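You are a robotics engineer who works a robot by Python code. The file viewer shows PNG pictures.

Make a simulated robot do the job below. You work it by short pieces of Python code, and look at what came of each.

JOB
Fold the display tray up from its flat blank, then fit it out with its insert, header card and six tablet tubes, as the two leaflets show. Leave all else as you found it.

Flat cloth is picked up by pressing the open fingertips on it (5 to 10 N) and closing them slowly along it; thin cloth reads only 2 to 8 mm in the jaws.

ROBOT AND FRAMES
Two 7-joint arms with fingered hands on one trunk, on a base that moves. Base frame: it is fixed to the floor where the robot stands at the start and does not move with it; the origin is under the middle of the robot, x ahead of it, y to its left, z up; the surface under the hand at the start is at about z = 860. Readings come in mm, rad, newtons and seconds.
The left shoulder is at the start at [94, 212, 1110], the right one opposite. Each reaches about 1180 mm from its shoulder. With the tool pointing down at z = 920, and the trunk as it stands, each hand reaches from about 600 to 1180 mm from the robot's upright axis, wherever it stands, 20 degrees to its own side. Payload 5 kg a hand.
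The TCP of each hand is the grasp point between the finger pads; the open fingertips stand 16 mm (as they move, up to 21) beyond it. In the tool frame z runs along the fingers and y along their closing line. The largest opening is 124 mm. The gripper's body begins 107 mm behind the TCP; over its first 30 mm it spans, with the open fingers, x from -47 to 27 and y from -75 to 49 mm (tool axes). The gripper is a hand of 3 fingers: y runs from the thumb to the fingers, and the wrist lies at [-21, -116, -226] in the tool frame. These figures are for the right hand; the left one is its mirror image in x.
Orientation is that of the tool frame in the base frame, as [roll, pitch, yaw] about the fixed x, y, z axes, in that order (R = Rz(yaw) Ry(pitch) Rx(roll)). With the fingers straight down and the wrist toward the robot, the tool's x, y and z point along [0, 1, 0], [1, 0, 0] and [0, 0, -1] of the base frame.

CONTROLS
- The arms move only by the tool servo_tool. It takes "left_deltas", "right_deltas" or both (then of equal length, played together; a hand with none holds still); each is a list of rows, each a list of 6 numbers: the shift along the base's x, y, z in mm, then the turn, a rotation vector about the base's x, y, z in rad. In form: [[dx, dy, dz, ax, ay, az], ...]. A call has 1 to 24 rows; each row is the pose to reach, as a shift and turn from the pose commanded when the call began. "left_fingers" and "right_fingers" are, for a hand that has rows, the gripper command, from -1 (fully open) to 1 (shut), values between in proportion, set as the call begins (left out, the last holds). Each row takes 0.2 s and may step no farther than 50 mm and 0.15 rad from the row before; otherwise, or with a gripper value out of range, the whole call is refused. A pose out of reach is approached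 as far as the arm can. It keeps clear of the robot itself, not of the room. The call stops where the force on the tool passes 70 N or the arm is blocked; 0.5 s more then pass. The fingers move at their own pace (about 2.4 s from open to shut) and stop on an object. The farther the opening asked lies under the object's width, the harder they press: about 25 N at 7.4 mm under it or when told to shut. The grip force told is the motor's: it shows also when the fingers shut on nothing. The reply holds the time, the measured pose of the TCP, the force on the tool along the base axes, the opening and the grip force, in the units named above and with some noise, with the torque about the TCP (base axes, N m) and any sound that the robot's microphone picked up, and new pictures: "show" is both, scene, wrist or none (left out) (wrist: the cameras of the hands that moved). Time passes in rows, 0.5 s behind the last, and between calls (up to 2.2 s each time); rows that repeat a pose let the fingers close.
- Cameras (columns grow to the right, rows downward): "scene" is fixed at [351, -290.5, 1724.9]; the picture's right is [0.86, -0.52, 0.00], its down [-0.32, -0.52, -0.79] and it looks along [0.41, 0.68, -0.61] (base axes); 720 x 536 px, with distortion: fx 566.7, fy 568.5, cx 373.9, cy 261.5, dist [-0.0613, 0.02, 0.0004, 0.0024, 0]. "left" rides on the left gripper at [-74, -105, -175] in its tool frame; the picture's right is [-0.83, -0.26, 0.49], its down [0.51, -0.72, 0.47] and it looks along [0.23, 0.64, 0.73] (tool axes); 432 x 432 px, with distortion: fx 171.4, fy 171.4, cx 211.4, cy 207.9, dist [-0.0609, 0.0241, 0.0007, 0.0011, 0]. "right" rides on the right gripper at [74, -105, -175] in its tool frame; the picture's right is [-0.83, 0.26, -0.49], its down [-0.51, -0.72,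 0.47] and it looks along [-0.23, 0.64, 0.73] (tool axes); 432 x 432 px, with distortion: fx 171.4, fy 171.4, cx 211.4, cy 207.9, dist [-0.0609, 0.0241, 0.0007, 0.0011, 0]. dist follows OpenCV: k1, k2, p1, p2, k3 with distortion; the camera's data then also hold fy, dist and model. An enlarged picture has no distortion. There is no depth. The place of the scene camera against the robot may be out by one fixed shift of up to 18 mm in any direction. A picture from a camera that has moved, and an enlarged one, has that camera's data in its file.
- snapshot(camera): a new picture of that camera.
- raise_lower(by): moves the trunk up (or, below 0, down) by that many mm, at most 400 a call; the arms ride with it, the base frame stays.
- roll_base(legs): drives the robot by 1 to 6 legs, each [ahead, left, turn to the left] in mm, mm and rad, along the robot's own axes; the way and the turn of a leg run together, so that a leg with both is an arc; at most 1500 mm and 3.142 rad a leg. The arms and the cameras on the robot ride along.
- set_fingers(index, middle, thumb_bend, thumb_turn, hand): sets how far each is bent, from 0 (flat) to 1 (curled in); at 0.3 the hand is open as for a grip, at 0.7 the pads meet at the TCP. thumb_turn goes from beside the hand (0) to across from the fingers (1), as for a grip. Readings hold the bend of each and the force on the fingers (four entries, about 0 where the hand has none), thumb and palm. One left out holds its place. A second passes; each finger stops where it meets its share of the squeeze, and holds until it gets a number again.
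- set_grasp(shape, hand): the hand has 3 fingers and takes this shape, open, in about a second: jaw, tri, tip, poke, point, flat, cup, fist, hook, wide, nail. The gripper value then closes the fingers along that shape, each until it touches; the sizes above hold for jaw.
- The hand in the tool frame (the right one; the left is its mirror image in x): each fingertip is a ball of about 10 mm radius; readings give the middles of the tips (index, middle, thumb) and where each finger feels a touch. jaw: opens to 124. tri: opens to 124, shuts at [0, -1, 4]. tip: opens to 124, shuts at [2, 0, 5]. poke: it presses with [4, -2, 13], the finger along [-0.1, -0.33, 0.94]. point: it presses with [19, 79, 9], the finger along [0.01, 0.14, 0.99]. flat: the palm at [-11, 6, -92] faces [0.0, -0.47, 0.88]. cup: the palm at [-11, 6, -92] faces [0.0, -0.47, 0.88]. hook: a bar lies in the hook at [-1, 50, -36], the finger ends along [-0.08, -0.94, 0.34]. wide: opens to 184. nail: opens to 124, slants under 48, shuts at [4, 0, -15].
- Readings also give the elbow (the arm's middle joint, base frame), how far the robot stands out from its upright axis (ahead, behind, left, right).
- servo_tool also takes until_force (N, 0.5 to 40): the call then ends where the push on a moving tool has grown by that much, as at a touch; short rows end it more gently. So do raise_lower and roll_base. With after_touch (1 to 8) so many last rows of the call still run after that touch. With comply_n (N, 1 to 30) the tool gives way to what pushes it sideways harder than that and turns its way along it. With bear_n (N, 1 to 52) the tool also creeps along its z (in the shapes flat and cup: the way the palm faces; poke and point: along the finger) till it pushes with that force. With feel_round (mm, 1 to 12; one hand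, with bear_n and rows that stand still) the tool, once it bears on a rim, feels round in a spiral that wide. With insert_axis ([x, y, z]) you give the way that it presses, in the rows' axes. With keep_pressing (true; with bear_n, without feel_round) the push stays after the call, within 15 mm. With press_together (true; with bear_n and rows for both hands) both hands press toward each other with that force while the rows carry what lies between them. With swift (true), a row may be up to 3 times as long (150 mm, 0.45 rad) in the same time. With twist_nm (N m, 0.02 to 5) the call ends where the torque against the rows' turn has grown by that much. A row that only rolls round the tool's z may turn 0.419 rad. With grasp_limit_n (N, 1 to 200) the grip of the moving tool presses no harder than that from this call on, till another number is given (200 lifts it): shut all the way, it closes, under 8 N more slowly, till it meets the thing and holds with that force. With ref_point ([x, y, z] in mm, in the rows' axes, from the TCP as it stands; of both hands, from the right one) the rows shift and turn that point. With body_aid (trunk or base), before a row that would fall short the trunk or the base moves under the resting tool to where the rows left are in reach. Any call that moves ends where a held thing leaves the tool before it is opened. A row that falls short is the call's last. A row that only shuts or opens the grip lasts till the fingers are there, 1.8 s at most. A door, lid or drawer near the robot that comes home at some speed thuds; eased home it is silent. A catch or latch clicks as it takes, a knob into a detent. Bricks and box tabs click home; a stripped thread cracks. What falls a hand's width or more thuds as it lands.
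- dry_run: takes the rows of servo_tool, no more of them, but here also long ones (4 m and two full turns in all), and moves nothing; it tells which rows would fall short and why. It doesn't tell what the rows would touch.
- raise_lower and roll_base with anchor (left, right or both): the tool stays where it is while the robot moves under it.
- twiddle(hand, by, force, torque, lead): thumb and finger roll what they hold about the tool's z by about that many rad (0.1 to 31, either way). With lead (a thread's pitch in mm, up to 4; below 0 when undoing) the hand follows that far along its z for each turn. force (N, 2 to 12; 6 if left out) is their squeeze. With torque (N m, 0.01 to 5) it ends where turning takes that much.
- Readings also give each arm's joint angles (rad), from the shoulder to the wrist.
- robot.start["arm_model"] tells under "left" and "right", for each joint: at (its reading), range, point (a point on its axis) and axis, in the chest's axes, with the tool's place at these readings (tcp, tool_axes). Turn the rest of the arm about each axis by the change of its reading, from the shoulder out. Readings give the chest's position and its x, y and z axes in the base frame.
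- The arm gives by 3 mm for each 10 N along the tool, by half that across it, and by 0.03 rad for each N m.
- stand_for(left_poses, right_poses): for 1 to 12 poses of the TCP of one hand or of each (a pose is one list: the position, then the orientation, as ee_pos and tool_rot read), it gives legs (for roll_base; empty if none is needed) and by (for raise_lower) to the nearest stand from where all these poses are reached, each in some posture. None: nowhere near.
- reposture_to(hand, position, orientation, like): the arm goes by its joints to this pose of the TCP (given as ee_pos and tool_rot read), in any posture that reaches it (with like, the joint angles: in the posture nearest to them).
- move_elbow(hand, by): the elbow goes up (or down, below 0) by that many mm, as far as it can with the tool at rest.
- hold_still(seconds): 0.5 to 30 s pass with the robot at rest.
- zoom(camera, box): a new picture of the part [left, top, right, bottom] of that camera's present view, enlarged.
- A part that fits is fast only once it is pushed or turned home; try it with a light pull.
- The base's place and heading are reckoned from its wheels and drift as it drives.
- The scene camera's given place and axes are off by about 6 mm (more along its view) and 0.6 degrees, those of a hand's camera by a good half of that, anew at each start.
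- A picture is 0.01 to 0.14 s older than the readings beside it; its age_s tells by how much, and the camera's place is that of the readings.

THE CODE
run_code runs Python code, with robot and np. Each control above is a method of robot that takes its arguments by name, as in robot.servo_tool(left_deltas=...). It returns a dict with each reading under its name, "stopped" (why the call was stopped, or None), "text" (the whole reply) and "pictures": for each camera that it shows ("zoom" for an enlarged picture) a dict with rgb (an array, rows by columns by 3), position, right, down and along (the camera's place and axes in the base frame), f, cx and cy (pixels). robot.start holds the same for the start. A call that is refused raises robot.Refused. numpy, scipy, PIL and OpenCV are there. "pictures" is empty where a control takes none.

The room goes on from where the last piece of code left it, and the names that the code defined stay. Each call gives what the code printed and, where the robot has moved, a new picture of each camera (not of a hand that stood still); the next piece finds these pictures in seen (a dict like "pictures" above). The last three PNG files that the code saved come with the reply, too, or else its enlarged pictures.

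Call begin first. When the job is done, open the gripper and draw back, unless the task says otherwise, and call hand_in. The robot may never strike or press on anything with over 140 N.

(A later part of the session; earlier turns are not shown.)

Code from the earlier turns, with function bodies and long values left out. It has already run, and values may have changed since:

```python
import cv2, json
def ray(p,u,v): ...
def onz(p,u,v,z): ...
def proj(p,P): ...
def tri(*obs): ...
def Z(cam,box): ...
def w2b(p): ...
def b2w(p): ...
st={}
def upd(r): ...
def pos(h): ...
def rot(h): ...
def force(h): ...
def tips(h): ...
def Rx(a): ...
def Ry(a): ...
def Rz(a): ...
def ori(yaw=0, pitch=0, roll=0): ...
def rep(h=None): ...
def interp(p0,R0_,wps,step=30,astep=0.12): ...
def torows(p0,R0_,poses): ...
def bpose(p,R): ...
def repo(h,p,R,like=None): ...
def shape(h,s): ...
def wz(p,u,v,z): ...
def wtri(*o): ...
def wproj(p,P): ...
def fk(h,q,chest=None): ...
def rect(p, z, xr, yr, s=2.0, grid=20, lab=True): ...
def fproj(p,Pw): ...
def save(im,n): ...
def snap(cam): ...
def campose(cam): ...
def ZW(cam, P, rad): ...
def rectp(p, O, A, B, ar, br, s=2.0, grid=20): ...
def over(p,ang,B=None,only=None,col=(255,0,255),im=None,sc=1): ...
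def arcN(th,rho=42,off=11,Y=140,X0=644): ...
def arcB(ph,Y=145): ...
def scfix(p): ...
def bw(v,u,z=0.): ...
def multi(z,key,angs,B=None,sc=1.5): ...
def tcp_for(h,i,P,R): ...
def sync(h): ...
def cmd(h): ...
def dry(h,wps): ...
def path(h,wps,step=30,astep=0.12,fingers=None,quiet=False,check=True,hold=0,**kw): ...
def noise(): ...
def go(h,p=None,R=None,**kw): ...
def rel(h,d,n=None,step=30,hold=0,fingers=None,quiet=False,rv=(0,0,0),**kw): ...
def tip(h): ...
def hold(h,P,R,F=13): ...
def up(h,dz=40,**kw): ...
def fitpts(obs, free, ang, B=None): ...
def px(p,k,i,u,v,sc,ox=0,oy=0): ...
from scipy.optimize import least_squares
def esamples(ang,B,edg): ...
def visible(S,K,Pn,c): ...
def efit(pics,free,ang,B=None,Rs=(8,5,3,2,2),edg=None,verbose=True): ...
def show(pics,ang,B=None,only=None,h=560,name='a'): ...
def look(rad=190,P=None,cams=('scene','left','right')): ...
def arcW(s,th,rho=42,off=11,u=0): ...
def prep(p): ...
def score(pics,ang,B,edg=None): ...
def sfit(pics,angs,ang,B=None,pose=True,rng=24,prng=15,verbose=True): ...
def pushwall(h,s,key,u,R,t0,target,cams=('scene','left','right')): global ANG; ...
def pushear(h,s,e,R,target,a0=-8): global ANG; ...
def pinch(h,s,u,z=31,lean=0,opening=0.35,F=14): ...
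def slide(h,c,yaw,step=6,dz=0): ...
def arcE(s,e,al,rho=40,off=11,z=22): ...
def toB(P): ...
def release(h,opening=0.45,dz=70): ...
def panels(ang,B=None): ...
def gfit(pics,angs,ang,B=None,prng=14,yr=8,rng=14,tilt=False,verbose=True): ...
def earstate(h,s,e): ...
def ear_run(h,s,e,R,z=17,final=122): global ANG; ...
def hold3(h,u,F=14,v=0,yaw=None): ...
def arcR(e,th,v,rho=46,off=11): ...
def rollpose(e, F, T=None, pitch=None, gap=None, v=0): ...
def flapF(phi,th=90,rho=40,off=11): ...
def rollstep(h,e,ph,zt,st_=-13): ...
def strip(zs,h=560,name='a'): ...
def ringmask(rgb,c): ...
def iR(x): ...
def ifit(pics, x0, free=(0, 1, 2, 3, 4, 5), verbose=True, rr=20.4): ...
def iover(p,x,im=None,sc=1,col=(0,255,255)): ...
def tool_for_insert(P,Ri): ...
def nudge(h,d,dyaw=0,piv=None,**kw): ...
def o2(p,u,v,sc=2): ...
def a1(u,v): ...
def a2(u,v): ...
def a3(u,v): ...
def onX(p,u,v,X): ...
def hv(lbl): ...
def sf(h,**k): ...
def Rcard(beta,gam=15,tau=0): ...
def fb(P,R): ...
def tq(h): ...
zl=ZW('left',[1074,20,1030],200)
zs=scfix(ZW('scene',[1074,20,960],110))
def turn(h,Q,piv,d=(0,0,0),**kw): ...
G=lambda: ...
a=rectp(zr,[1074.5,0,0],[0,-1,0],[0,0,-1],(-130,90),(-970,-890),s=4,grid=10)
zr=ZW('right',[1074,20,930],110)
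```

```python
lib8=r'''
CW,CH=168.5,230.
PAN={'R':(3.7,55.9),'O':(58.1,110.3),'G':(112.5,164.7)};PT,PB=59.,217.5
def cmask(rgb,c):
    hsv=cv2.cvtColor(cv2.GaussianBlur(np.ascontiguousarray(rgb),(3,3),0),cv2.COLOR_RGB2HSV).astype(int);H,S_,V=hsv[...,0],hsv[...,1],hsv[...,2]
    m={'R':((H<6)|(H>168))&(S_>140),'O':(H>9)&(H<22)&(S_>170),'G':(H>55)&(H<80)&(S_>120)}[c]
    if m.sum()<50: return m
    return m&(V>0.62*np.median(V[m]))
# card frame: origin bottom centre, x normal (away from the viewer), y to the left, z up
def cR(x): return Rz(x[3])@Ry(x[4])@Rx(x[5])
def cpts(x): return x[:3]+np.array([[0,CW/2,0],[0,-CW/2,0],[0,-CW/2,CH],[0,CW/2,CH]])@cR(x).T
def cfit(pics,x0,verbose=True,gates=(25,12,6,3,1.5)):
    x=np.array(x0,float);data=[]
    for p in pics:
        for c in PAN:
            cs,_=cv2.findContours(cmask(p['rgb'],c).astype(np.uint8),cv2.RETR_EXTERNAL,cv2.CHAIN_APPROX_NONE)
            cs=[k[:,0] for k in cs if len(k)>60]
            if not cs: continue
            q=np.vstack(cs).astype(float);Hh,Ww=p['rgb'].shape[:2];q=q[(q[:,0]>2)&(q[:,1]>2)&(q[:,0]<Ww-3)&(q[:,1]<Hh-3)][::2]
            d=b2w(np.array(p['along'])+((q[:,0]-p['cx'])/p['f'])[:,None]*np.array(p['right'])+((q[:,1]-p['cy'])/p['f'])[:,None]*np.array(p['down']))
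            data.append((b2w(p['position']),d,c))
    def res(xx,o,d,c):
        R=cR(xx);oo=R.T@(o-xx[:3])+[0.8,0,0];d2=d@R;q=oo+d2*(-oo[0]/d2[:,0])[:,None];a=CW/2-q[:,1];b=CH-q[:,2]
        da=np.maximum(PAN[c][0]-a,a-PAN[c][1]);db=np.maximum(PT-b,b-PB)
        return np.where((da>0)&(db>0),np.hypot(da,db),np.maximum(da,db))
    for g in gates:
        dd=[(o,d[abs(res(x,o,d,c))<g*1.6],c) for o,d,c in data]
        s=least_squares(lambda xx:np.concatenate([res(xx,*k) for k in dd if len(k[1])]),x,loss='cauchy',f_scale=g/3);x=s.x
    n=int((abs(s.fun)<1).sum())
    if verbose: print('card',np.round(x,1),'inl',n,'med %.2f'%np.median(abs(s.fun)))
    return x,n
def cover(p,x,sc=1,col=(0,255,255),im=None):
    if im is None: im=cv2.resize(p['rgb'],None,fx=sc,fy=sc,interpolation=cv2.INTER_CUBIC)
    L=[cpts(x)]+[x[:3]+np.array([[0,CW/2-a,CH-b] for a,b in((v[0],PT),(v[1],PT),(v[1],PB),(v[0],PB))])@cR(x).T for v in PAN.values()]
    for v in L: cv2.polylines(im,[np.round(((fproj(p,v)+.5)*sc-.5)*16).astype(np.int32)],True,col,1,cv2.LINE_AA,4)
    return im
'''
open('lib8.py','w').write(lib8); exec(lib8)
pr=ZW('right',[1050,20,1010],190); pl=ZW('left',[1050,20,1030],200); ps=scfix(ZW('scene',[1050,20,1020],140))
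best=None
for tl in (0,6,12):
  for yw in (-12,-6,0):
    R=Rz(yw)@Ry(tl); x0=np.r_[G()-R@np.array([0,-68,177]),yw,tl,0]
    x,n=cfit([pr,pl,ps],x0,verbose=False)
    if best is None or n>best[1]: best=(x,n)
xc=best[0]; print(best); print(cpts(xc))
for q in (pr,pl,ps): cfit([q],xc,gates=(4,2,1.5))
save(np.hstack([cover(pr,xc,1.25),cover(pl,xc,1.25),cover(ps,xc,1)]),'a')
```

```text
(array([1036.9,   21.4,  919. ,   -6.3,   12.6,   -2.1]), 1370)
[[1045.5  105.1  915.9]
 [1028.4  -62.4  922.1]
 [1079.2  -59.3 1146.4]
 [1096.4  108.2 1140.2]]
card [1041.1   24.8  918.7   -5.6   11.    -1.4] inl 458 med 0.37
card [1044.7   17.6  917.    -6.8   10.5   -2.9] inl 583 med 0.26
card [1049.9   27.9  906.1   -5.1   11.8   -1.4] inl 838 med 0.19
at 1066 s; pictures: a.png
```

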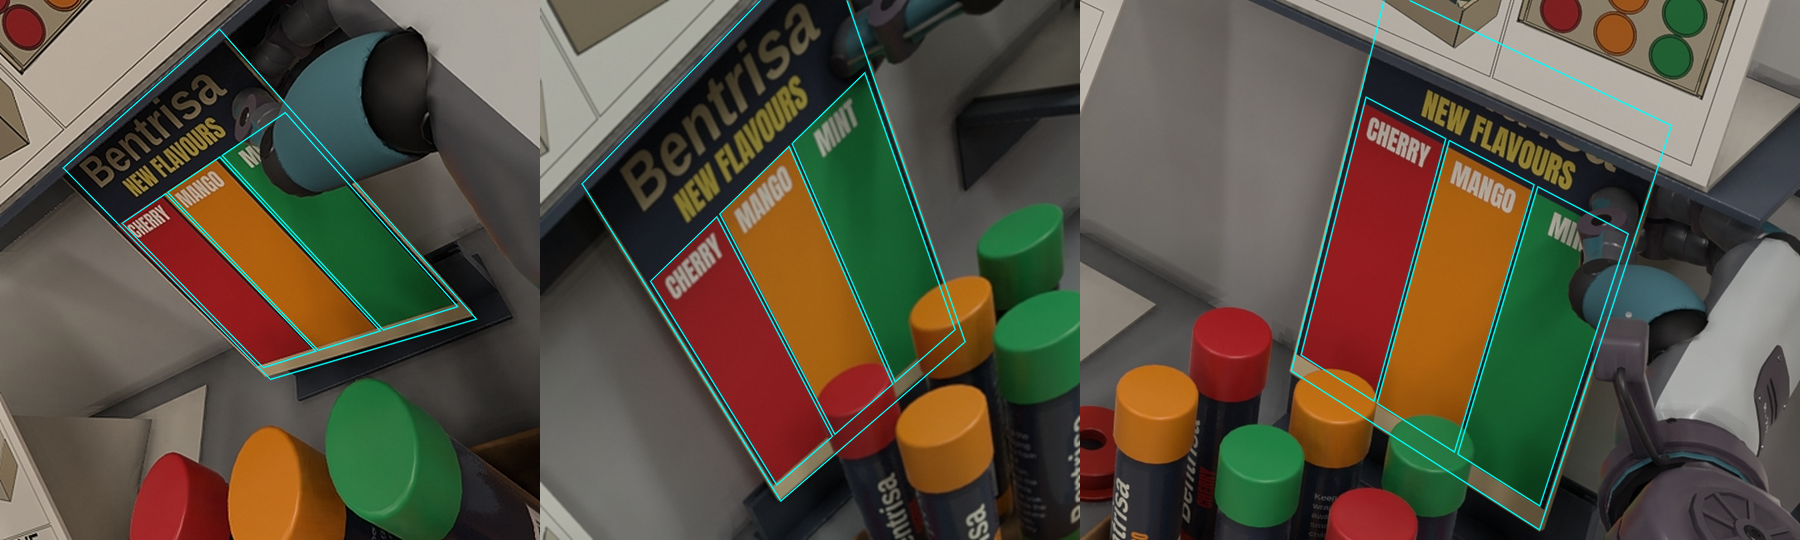

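```python
import inspect
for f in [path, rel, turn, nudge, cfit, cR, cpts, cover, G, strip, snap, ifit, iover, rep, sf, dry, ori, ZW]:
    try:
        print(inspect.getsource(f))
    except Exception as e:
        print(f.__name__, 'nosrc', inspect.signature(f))
rep('right'); rep('left')
print(xc)
```

```text
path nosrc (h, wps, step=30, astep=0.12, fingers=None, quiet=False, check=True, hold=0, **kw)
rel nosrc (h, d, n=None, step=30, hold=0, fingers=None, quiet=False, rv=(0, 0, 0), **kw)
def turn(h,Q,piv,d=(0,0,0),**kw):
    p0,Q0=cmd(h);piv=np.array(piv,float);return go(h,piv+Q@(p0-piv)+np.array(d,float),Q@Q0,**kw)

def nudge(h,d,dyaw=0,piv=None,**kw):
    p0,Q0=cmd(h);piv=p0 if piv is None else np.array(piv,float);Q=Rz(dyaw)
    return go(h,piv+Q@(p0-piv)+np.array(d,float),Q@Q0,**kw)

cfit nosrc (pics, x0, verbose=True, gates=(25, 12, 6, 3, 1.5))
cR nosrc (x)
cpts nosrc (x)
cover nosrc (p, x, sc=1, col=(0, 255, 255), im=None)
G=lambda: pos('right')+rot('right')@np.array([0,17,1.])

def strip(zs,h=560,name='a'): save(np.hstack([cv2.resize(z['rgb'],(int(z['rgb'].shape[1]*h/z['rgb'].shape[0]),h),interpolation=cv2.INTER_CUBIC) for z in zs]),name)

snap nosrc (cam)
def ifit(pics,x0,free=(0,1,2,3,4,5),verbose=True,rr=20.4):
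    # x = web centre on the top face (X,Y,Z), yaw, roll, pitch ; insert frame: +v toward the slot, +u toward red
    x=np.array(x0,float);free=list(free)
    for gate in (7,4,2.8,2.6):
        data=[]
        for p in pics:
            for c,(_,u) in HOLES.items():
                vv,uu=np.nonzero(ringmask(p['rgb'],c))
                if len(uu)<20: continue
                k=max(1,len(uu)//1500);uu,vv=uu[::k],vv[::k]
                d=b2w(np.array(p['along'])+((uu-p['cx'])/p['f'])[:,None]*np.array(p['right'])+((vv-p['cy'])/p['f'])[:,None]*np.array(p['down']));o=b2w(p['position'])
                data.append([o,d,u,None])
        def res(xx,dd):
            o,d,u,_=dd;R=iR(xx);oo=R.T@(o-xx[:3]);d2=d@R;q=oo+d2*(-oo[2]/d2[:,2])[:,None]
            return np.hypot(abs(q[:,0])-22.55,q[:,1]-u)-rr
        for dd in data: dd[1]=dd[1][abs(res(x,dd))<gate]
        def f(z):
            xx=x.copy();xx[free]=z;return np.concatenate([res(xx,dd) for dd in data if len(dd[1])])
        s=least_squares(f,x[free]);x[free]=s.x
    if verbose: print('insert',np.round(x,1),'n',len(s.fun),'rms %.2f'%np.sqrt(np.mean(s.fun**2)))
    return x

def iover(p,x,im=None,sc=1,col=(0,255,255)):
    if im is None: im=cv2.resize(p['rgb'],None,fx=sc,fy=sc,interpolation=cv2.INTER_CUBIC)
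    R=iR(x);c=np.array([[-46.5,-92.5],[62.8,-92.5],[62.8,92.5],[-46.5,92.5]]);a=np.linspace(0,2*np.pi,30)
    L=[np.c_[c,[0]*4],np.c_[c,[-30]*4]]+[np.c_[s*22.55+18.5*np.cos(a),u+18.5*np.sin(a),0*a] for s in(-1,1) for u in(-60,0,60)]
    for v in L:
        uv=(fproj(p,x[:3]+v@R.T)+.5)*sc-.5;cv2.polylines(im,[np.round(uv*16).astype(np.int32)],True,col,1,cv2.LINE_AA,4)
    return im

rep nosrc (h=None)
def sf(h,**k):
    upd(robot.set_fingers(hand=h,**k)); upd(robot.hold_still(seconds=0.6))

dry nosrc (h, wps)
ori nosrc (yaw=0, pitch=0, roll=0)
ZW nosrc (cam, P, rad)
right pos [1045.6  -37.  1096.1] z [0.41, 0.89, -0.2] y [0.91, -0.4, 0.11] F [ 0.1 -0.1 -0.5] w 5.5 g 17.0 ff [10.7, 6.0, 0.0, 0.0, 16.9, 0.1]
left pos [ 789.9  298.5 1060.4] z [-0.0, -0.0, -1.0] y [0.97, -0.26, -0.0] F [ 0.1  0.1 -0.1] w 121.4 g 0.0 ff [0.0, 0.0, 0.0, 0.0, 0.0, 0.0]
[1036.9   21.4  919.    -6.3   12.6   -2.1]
at 1066 s; pictures: none, as the robot has not moved
```

```python
pl=snap('left'); ps=snap('scene'); pr=snap('right')
print(type(pl), pl.keys() if hasattr(pl,'keys') else '')
a=cover(pl,xc,sc=2)
b=cv2.resize(ps['rgb'],(1160,864),interpolation=cv2.INTER_CUBIC)
save(a,'a'); save(b,'b'); save(cv2.resize(pr['rgb'],None,fx=2,fy=2,interpolation=cv2.INTER_CUBIC),'c')
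print(st.keys())
print(st.get('right',{}))
```

```text
<class 'dict'> dict_keys(['position', 'right', 'down', 'along', 'f', 'cx', 'cy', 'fy', 'dist', 'model', 'age_s', 'rgb'])
dict_keys(['stopped', 'text', 'time', 'left_ee_pos', 'left_tool_rot', 'left_ft_force', 'left_ft_torque', 'left_gripper_width', 'left_grasp_force', 'left_shape', 'left_bend', 'left_finger forces', 'left_fingertips', 'left_joint angles', 'left_elbow', 'right_ee_pos', 'right_tool_rot', 'right_ft_force', 'right_ft_torque', 'right_gripper_width', 'right_grasp_force', 'right_shape', 'right_bend', 'right_finger forces', 'right_fingertips', 'right_joint angles', 'right_elbow', 'trunk travel left (down, up)', 'robot x, y, heading', 'stands out', 'chest position', 'chest axes', 'arm_model', 'left hand out of reach, approached as far as the arm can', "left joints allow a turn about the tool's z of", "right joints allow a turn about the tool's z of", 'left_mean force', 'right_mean force', 'right hand out of reach, approached as far as the arm can', 'stopped in row 8 (left hand)', 'stopped in row 10 (left hand)', 'left_still pressing with', 'left_touch', 'right_touch', 'stopped in row 9 (left hand)', 'stopped in row 7 (left hand)', 'stopped in row 8 (right hand)', 'right_still pressing with', 'stopped in row 7 (right hand)', 'stopped in row 6 (right hand)', 'stopped in row 4 (right hand)', 'stopped in row 4 (left hand)', 'stopped in row 22 (left hand)'])
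{}
at 1066 s; pictures: a.png, b.png, c.png
```

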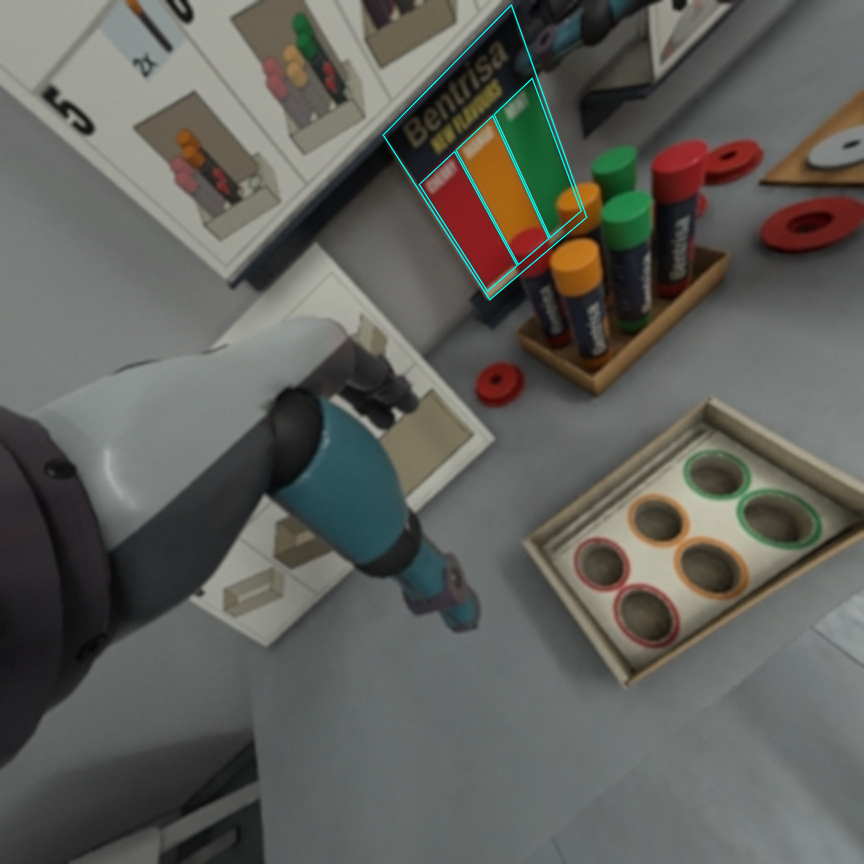

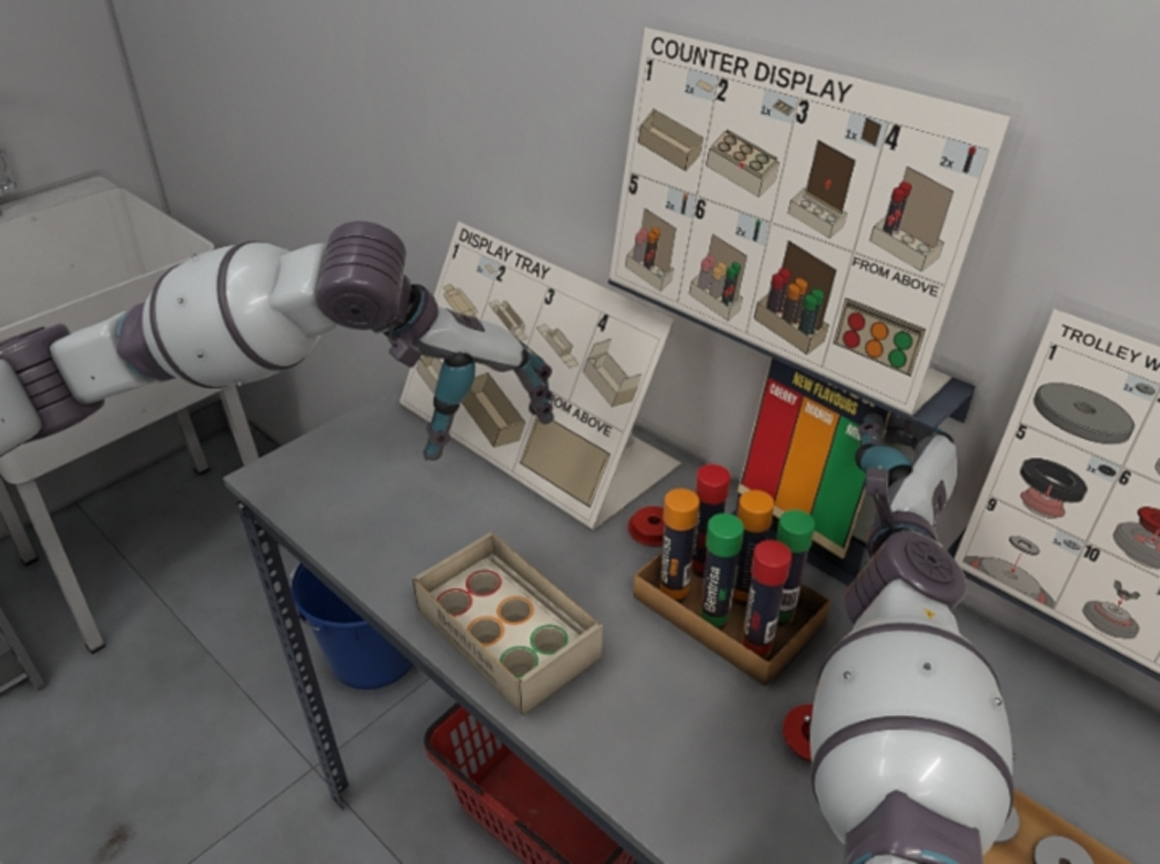

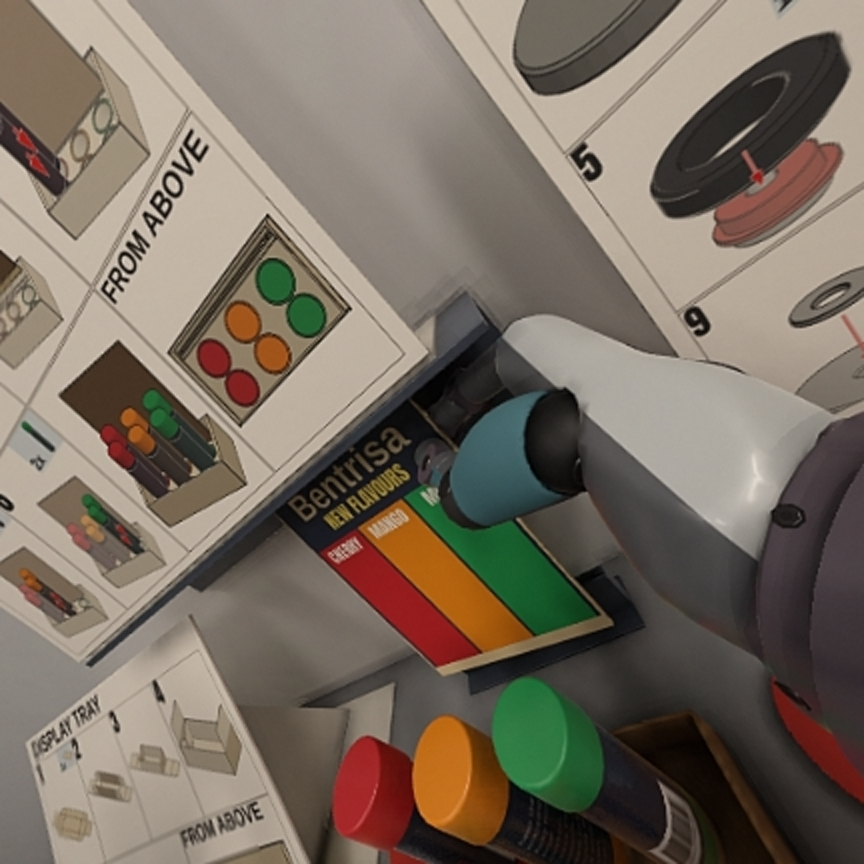

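```python
xcard=np.array([1041,22,918,-6,11,-2.])
print(np.round(cR(xcard)-Rz(-6)@Ry(11)@Rx(-2),4))
def setrel(x):
    global CRel
    p0,Q0=cmd('right');R=cR(x);CRel=(R.T@(p0-np.array(x[:3])),R.T@Q0)
def handfor(x):
    R=cR(np.array(x,float));return np.array(x[:3],float)+R@CRel[0],R@CRel[1]
def cardnow():
    p0,Q0=cmd('right');R=Q0@CRel[1].T;b=p0-R@CRel[0]
    from scipy.spatial.transform import Rotation as Ro
    e=Ro.from_matrix(R).as_euler('ZYX',degrees=True);return np.r_[b,e]
setrel(xcard);print(cardnow())
W=[[1028,22,912,-6,7,-1],[1016,22,912,-6,0,0],[1010,22,915,-6,-8,0]]
for w in W: print(np.round(handfor(w)[0],1))
path('right',[handfor(w) for w in W],step=8,astep=0.04,until_force=4)
rep('right');print(st['stopped'],st['right_elbow'])
pl=snap('left');x1,n=cfit([pl],cardnow());print(np.round(cardnow(),1))
save(cover(pl,x1,sc=2),'a')
```

```text
[[0. 0. 0.]
 [0. 0. 0.]
 [0. 0. 0.]]
[1041.   22.  918.   -6.   11.   -2.]
[1021.3  -38.4 1089.4]
[ 987.5  -39.2 1087. ]
[ 957.5  -36.6 1085.2]
right pos [ 958.9  -38.5 1086.7] z [0.45, 0.89, -0.06] y [0.83, -0.4, 0.4] F [-0.2 -0.  -0.3] w 5.5 g 17.0 ff [10.9, 6.0, 0.0, 0.0, 16.9, 0.1]
right pos [ 958.9  -38.5 1086.7] z [0.45, 0.89, -0.06] y [0.83, -0.4, 0.4] F [-0.2 -0.  -0.3] w 5.5 g 17.0 ff [10.9, 6.0, 0.0, 0.0, 16.9, 0.1]
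None [439.1, -239.9, 989.0]
card [1027.    10.8  897.8   -8.4   -5.5   -0.4] inl 93 med 0.66
[1010.   22.  915.   -6.   -8.   -0.]
at 1070 s; pictures: scene, right, a.png
```

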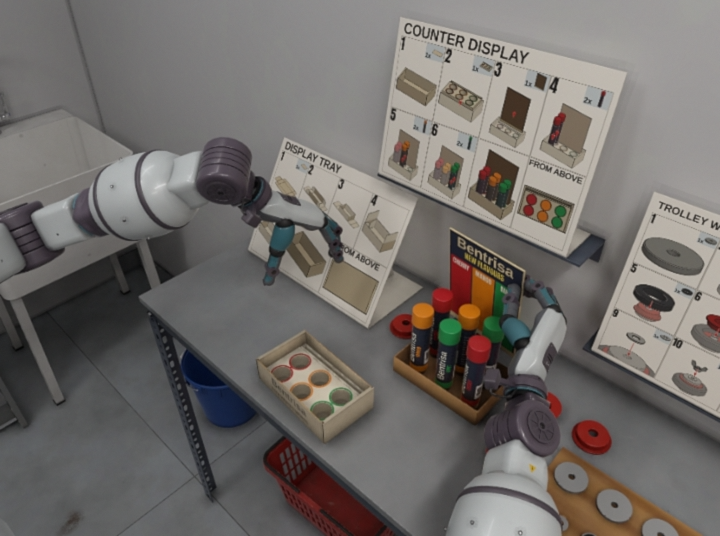

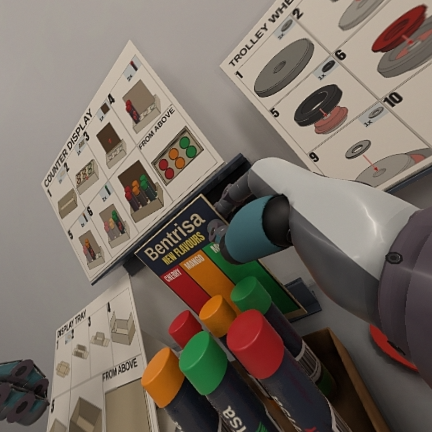

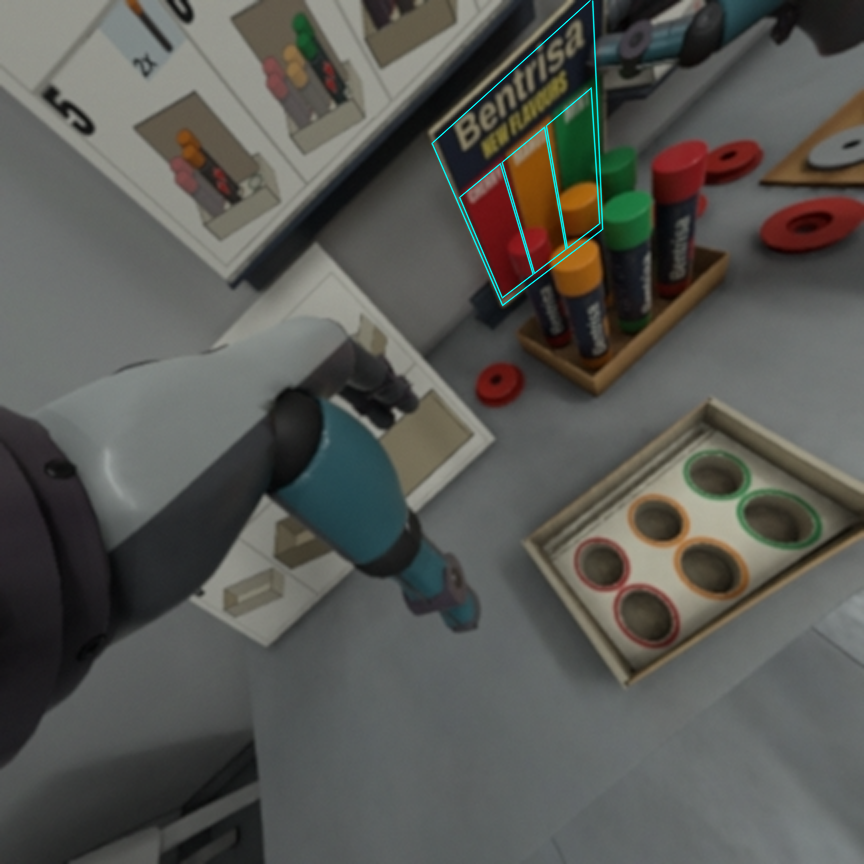

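```python
x=cardnow();d=cR(x)[:,2]
w=x.copy();w[:3]+=d*140
path('right',[handfor(w)],step=10,until_force=3)
rep('right');print(st['stopped'],st['right_elbow'],np.round(cardnow(),1))
pr=snap('right');x1,n=cfit([pr],cardnow())
pl=snap('left')
strip([{'rgb':cover(pr,x1,sc=2)},{'rgb':cover(pl,x1,sc=2)}],h=864)
```

```text
right pos [ 938.2  -35.1 1224.5] z [0.45, 0.89, -0.06] y [0.83, -0.4, 0.4] F [-0.2  0.5 -0.6] w 5.5 g 16.9 ff [10.9, 5.9, 0.1, 0.1, 16.9, 0.0]
right pos [ 938.2  -35.1 1224.5] z [0.45, 0.89, -0.06] y [0.83, -0.4, 0.4] F [-0.2  0.5 -0.6] w 5.5 g 16.9 ff [10.9, 5.9, 0.1, 0.1, 16.9, 0.0]
None [468.7, -289.6, 1086.4] [ 990.6   24.  1053.6   -6.    -8.     0. ]
card [ 997.2   29.4 1053.8   -5.7   -8.7    0.8] inl 177 med 0.67
at 1076 s; pictures: scene, right, a.png
```

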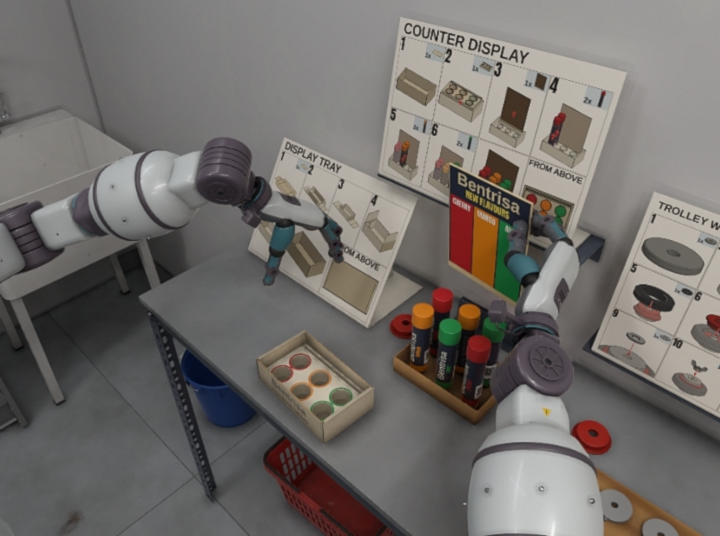

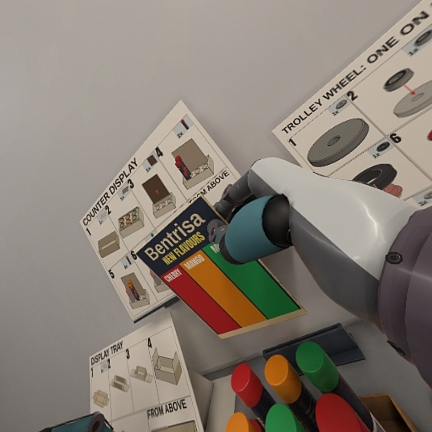

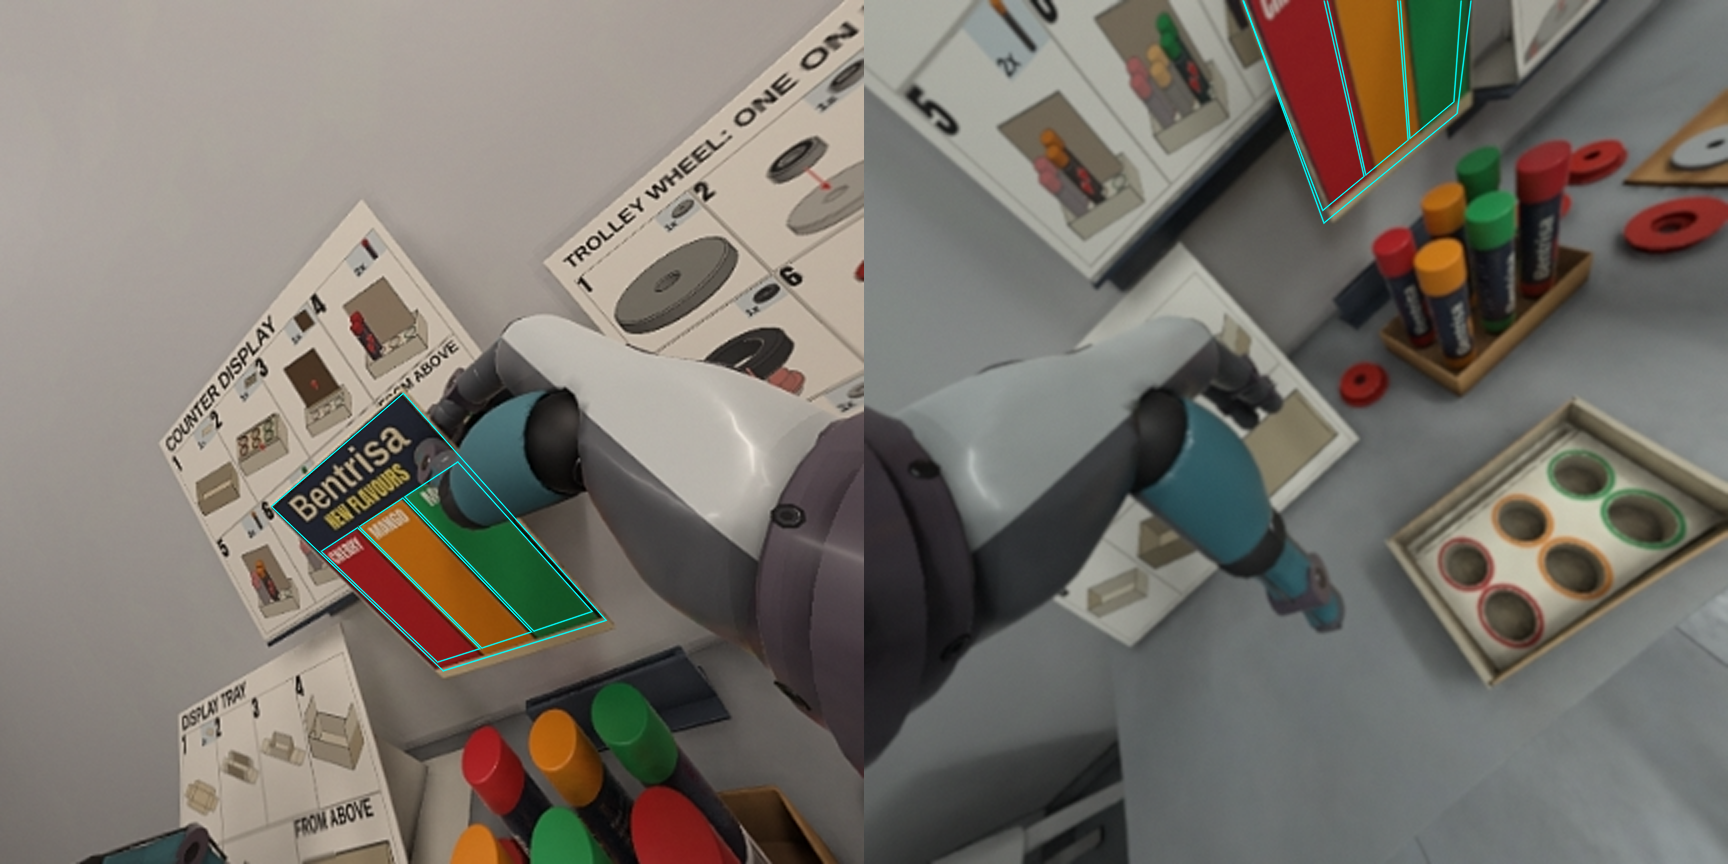

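```python
path('left',[((730,360,1060),ori(-10)),((670,365,970),ori(-5))],step=25)
pl=snap('left');xi=ifit([pl],[697,190,891.5,-4,0,0])
W=[[930,30,1058,-6,-5,0],[820,90,1058,-5,0,0],[765,170,1030,-4,0,0],[752,186,975,-4,0,0]]
print(dry('right',[handfor(w) for w in W]))
path('right',[handfor(w) for w in W],step=14,astep=0.05)
rep('right');print(st['stopped'],st['right_elbow'],np.round(cardnow(),1))
pr=snap('right');pl=snap('left');x1,n=cfit([pr],cardnow());x2,n=cfit([pl],cardnow());x3,n=cfit([pl,pr],cardnow())
strip([{'rgb':cover(pr,x3,sc=2)},{'rgb':cover(pl,x3,sc=2)}],h=864)
```

```text
left pos [667.9 364.7 972.3] z [0.0, -0.0, -1.0] y [1.0, -0.09, 0.0] F [-0.   0.2  0.2] w 121.4 g 0.0 ff [0.0, 0.0, 0.1, 0.0, 0.1, 0.0]
insert [703.2 188.3 885.   -2.3  -4.2  -1.3] n 10 rms 0.15
every row is in reach
right fingertips at the last pose, as now bent (base frame): [[688.0, 328.0, 1167.0], [688.0, 325.0, 1143.0], [672.0, 315.0, 1163.0]]
right pos [ 724.9  121.9 1152.5] z [0.41, 0.91, -0.11] y [0.89, -0.37, 0.28] F [-0.3 -1.   0. ] w 5.5 g 16.4 ff [10.9, 5.9, 0.1, 0.1, 16.8, 0.0]
right pos [ 724.9  121.9 1152.5] z [0.41, 0.91, -0.11] y [0.89, -0.37, 0.28] F [-0.3 -1.   0. ] w 5.5 g 16.4 ff [10.9, 5.9, 0.1, 0.1, 16.8, 0.0]
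None [416.0, -305.7, 1019.4] [752. 186. 975.  -4.   0.   0.]
card [755.9 189.6 975.5  -3.7  -0.5   0.5] inl 172 med 0.64
card [757.8 181.5 968.1  -5.9  -1.6  -2.1] inl 351 med 0.37
card [750.5 185.8 973.7  -4.1   1.2  -0.8] inl 439 med 0.56
at 1084 s; pictures: scene, right, left, a.png
```

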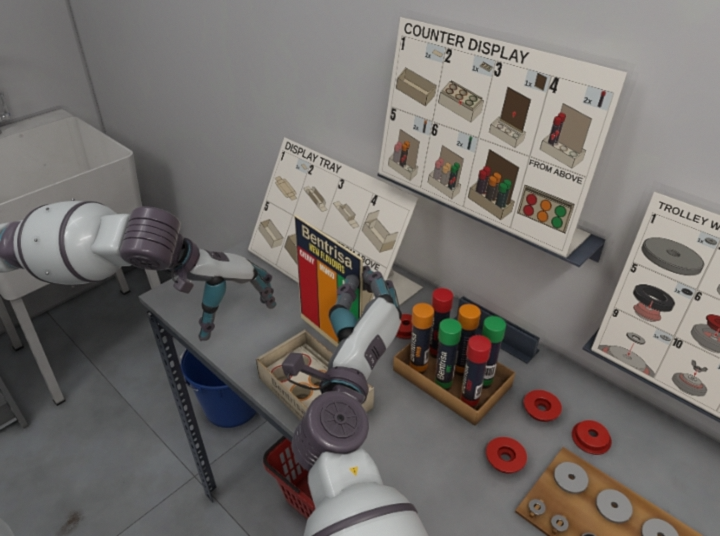

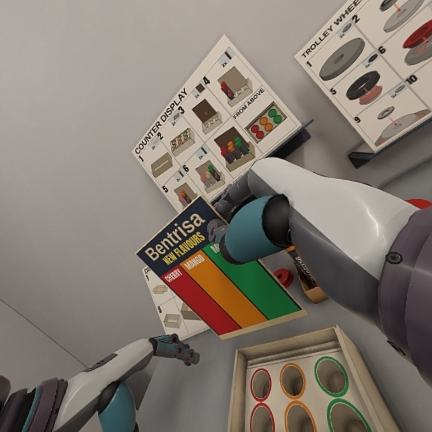

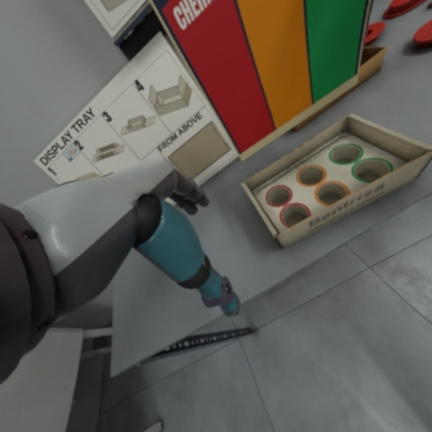

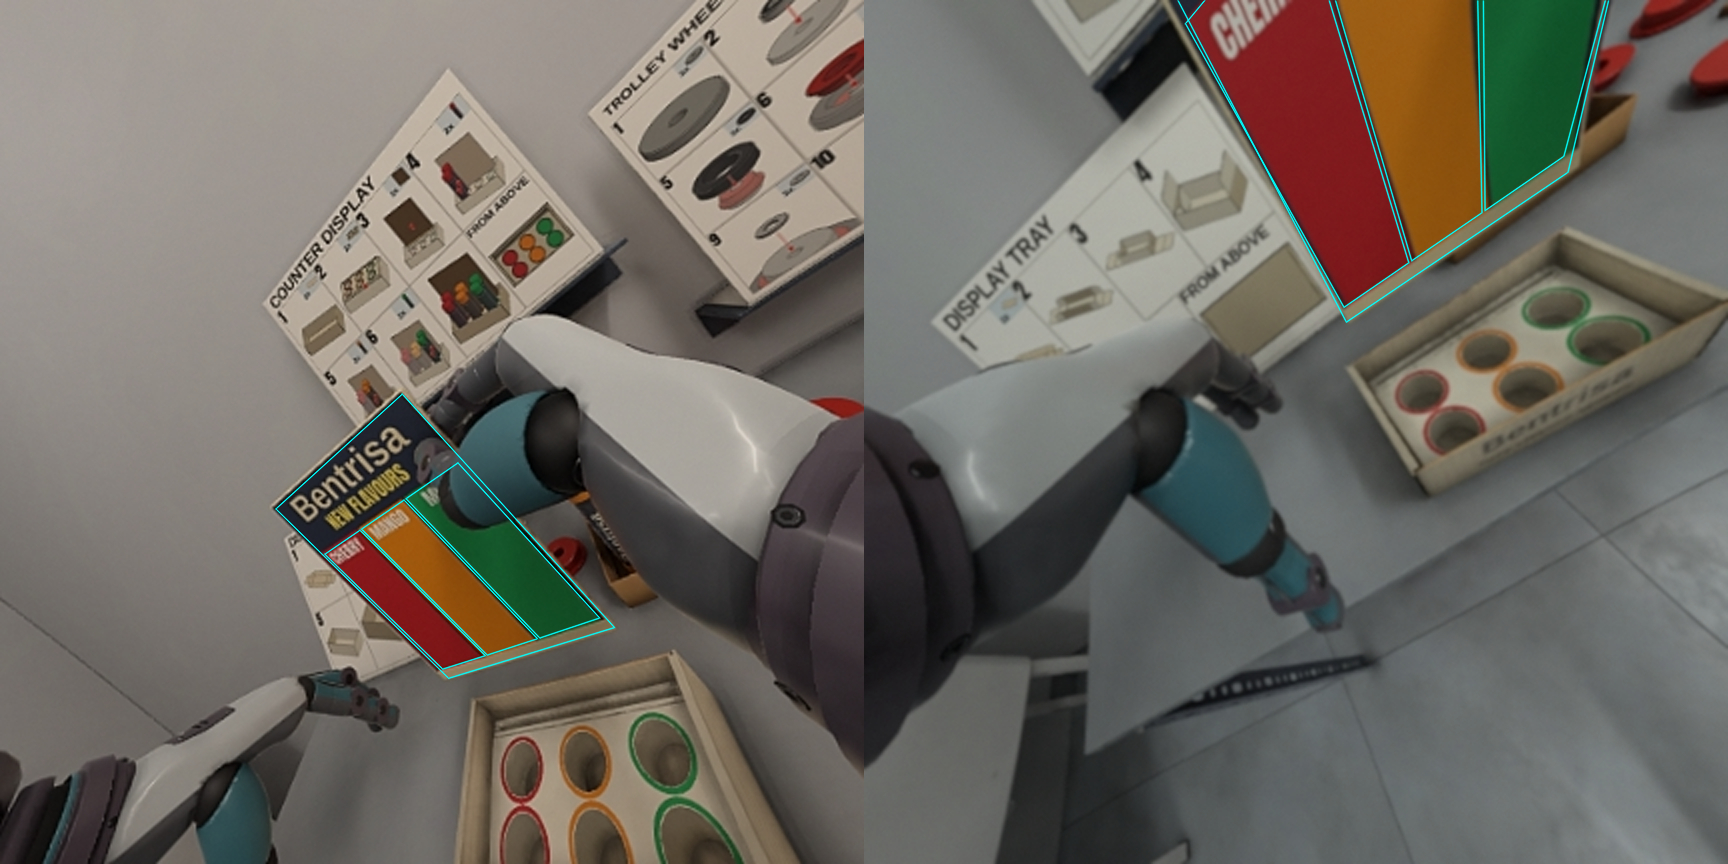

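```python
path('right',[handfor([752,186,935,-4,0,0])],step=10,until_force=2.5)
print(st['stopped'],st['right_elbow'])
upd(robot.hold_still(seconds=0.6))
zr=ZW('right',(735,186,905),150);zl=ZW('left',(735,186,905),150)
print(zr['rgb'].shape)
strip([zr,zl],h=900)
```

```text
right pos [ 724.9  123.6 1110.6] z [0.41, 0.91, -0.11] y [0.89, -0.37, 0.28] F [ 0.3 -0.3  0.5] w 5.5 g 16.9 ff [10.8, 5.7, 0.1, 0.0, 16.7, 0.0]
None [393.2, -303.6, 994.1]
(432, 432, 3)
at 1087 s; pictures: scene, right, a.png
```

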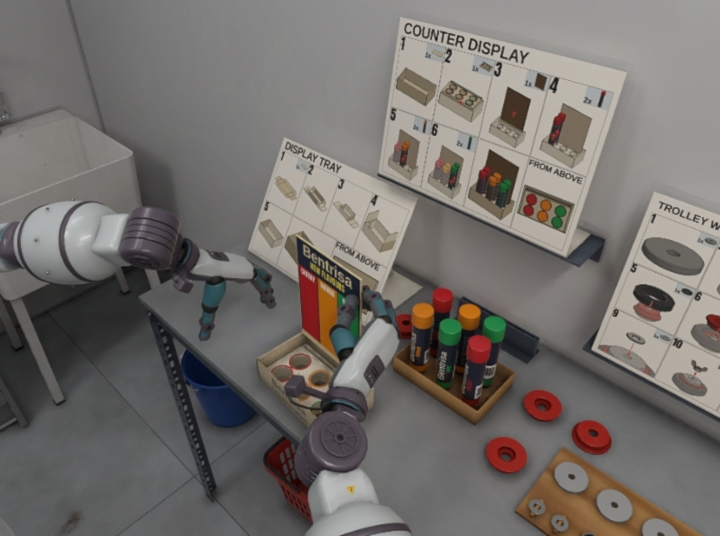

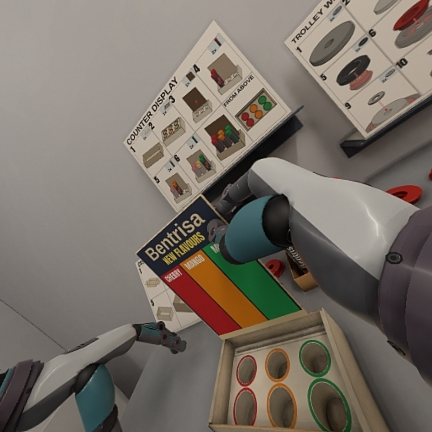

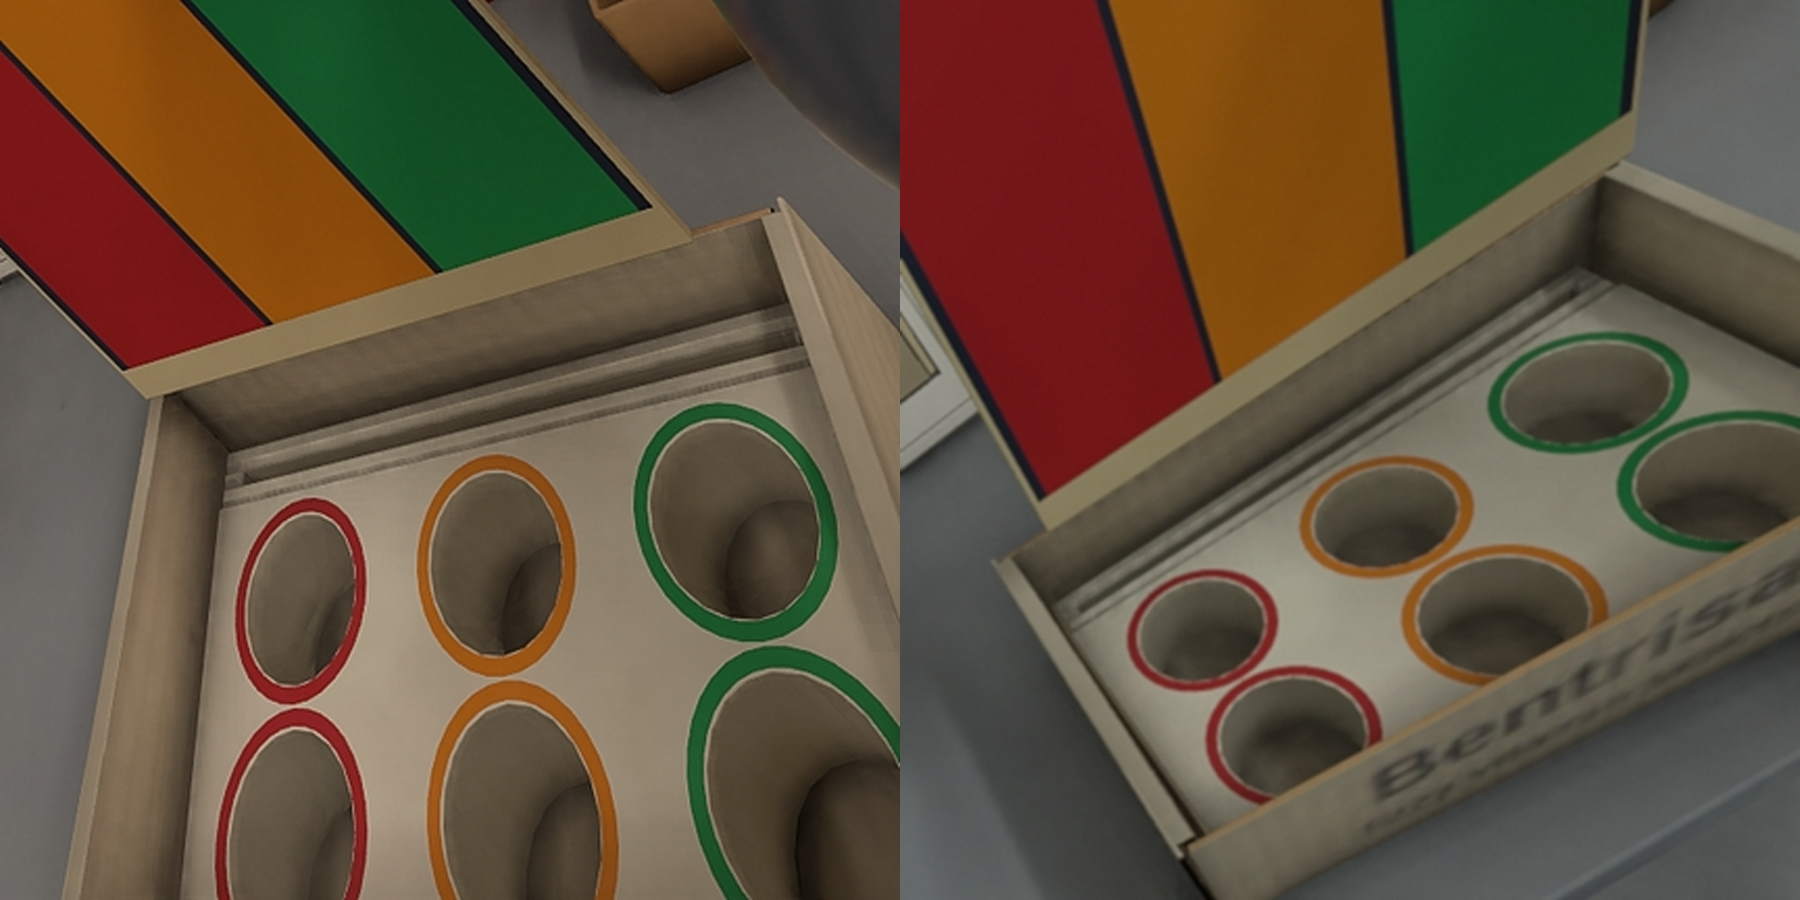

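```python
def ray(p,u,v):
    d=np.array(p['along'])+(u-p['cx'])/p['f']*np.array(p['right'])+(v-p['cy'])/p['f']*np.array(p['down'])
    d=b2w(d);return b2w(np.array(p['position'])),d/np.linalg.norm(d)
def tri_i(obs):
    A=np.zeros((3,3));b=np.zeros(3);RR=[]
    for p,xi_,u,v in obs:
        o,d=ray(p,u,v);R=iR(xi_);o=R.T@(o-xi_[:3]);d=R.T@d;M=np.eye(3)-np.outer(d,d);A+=M;b+=M@o;RR.append((M,o))
    q=np.linalg.solve(A,b);return np.round(q,1),np.round([np.linalg.norm(M@(q-o)) for M,o in RR],2)
xr=ifit([zr],[697,190,891.5,-4,0,0]);xl=ifit([zl],[697,190,891.5,-4,0,0])
xr4=ifit([zr],[697,190,891.5,-4,0,0],free=(0,1,2,3));xl4=ifit([zl],[697,190,891.5,-4,0,0],free=(0,1,2,3))
s=432/900;c=lambda u,v:((u+.5)*s-.5,(v+.5)*s-.5)
for a,b in((xr,xl),(xr4,xl4)):
  print('BL',tri_i([(zr,a,*c(146,398)),(zl,b,*c(147,532))]),'BR',tri_i([(zr,a,*c(691,238)),(zl,b,*c(734,152))]))
  print('slot L',tri_i([(zr,a,*c(243,474)),(zl,b,*c(181,611))]))
def slotov(p,x,sc):
    im=iover(p,x,sc=sc);R=iR(x)
    v=np.array([[55.5,-86,0],[55.5,86,0]]);uv=(fproj(p,x[:3]+v@R.T)+.5)*sc-.5
    cv2.polylines(im,[np.round(uv*16).astype(np.int32)],False,(255,0,255),1,cv2.LINE_AA,4);return im
strip([{'rgb':slotov(zr,xr,900/432)},{'rgb':slotov(zl,xl,900/432)}],h=900)
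```

```text
insert [695.9 189.5 893.   -2.8  -0.5   0.2] n 972 rms 0.91
insert [697.4 188.9 890.3  -2.7   0.1  -0.4] n 418 rms 0.67
insert [695.6 189.1 893.6  -2.8   0.    0. ] n 972 rms 0.92
insert [697.  189.1 890.9  -2.5   0.    0. ] n 418 rms 0.68
BL (array([50.2, 83. , 44.5]), array([0.1, 0.1])) BR (array([ 45.2, -87.4,  47.1]), array([0.6, 0.6]))
slot L (array([55.6, 85.1, -2.4]), array([0.7, 0.7]))
BL (array([49.9, 83.1, 44.6]), array([0.2, 0.2])) BR (array([ 45.1, -87.3,  47. ]), array([0.4, 0.4]))
slot L (array([55.2, 84.8, -1.8]), array([1., 1.]))
at 1087 s; pictures: a.png
```

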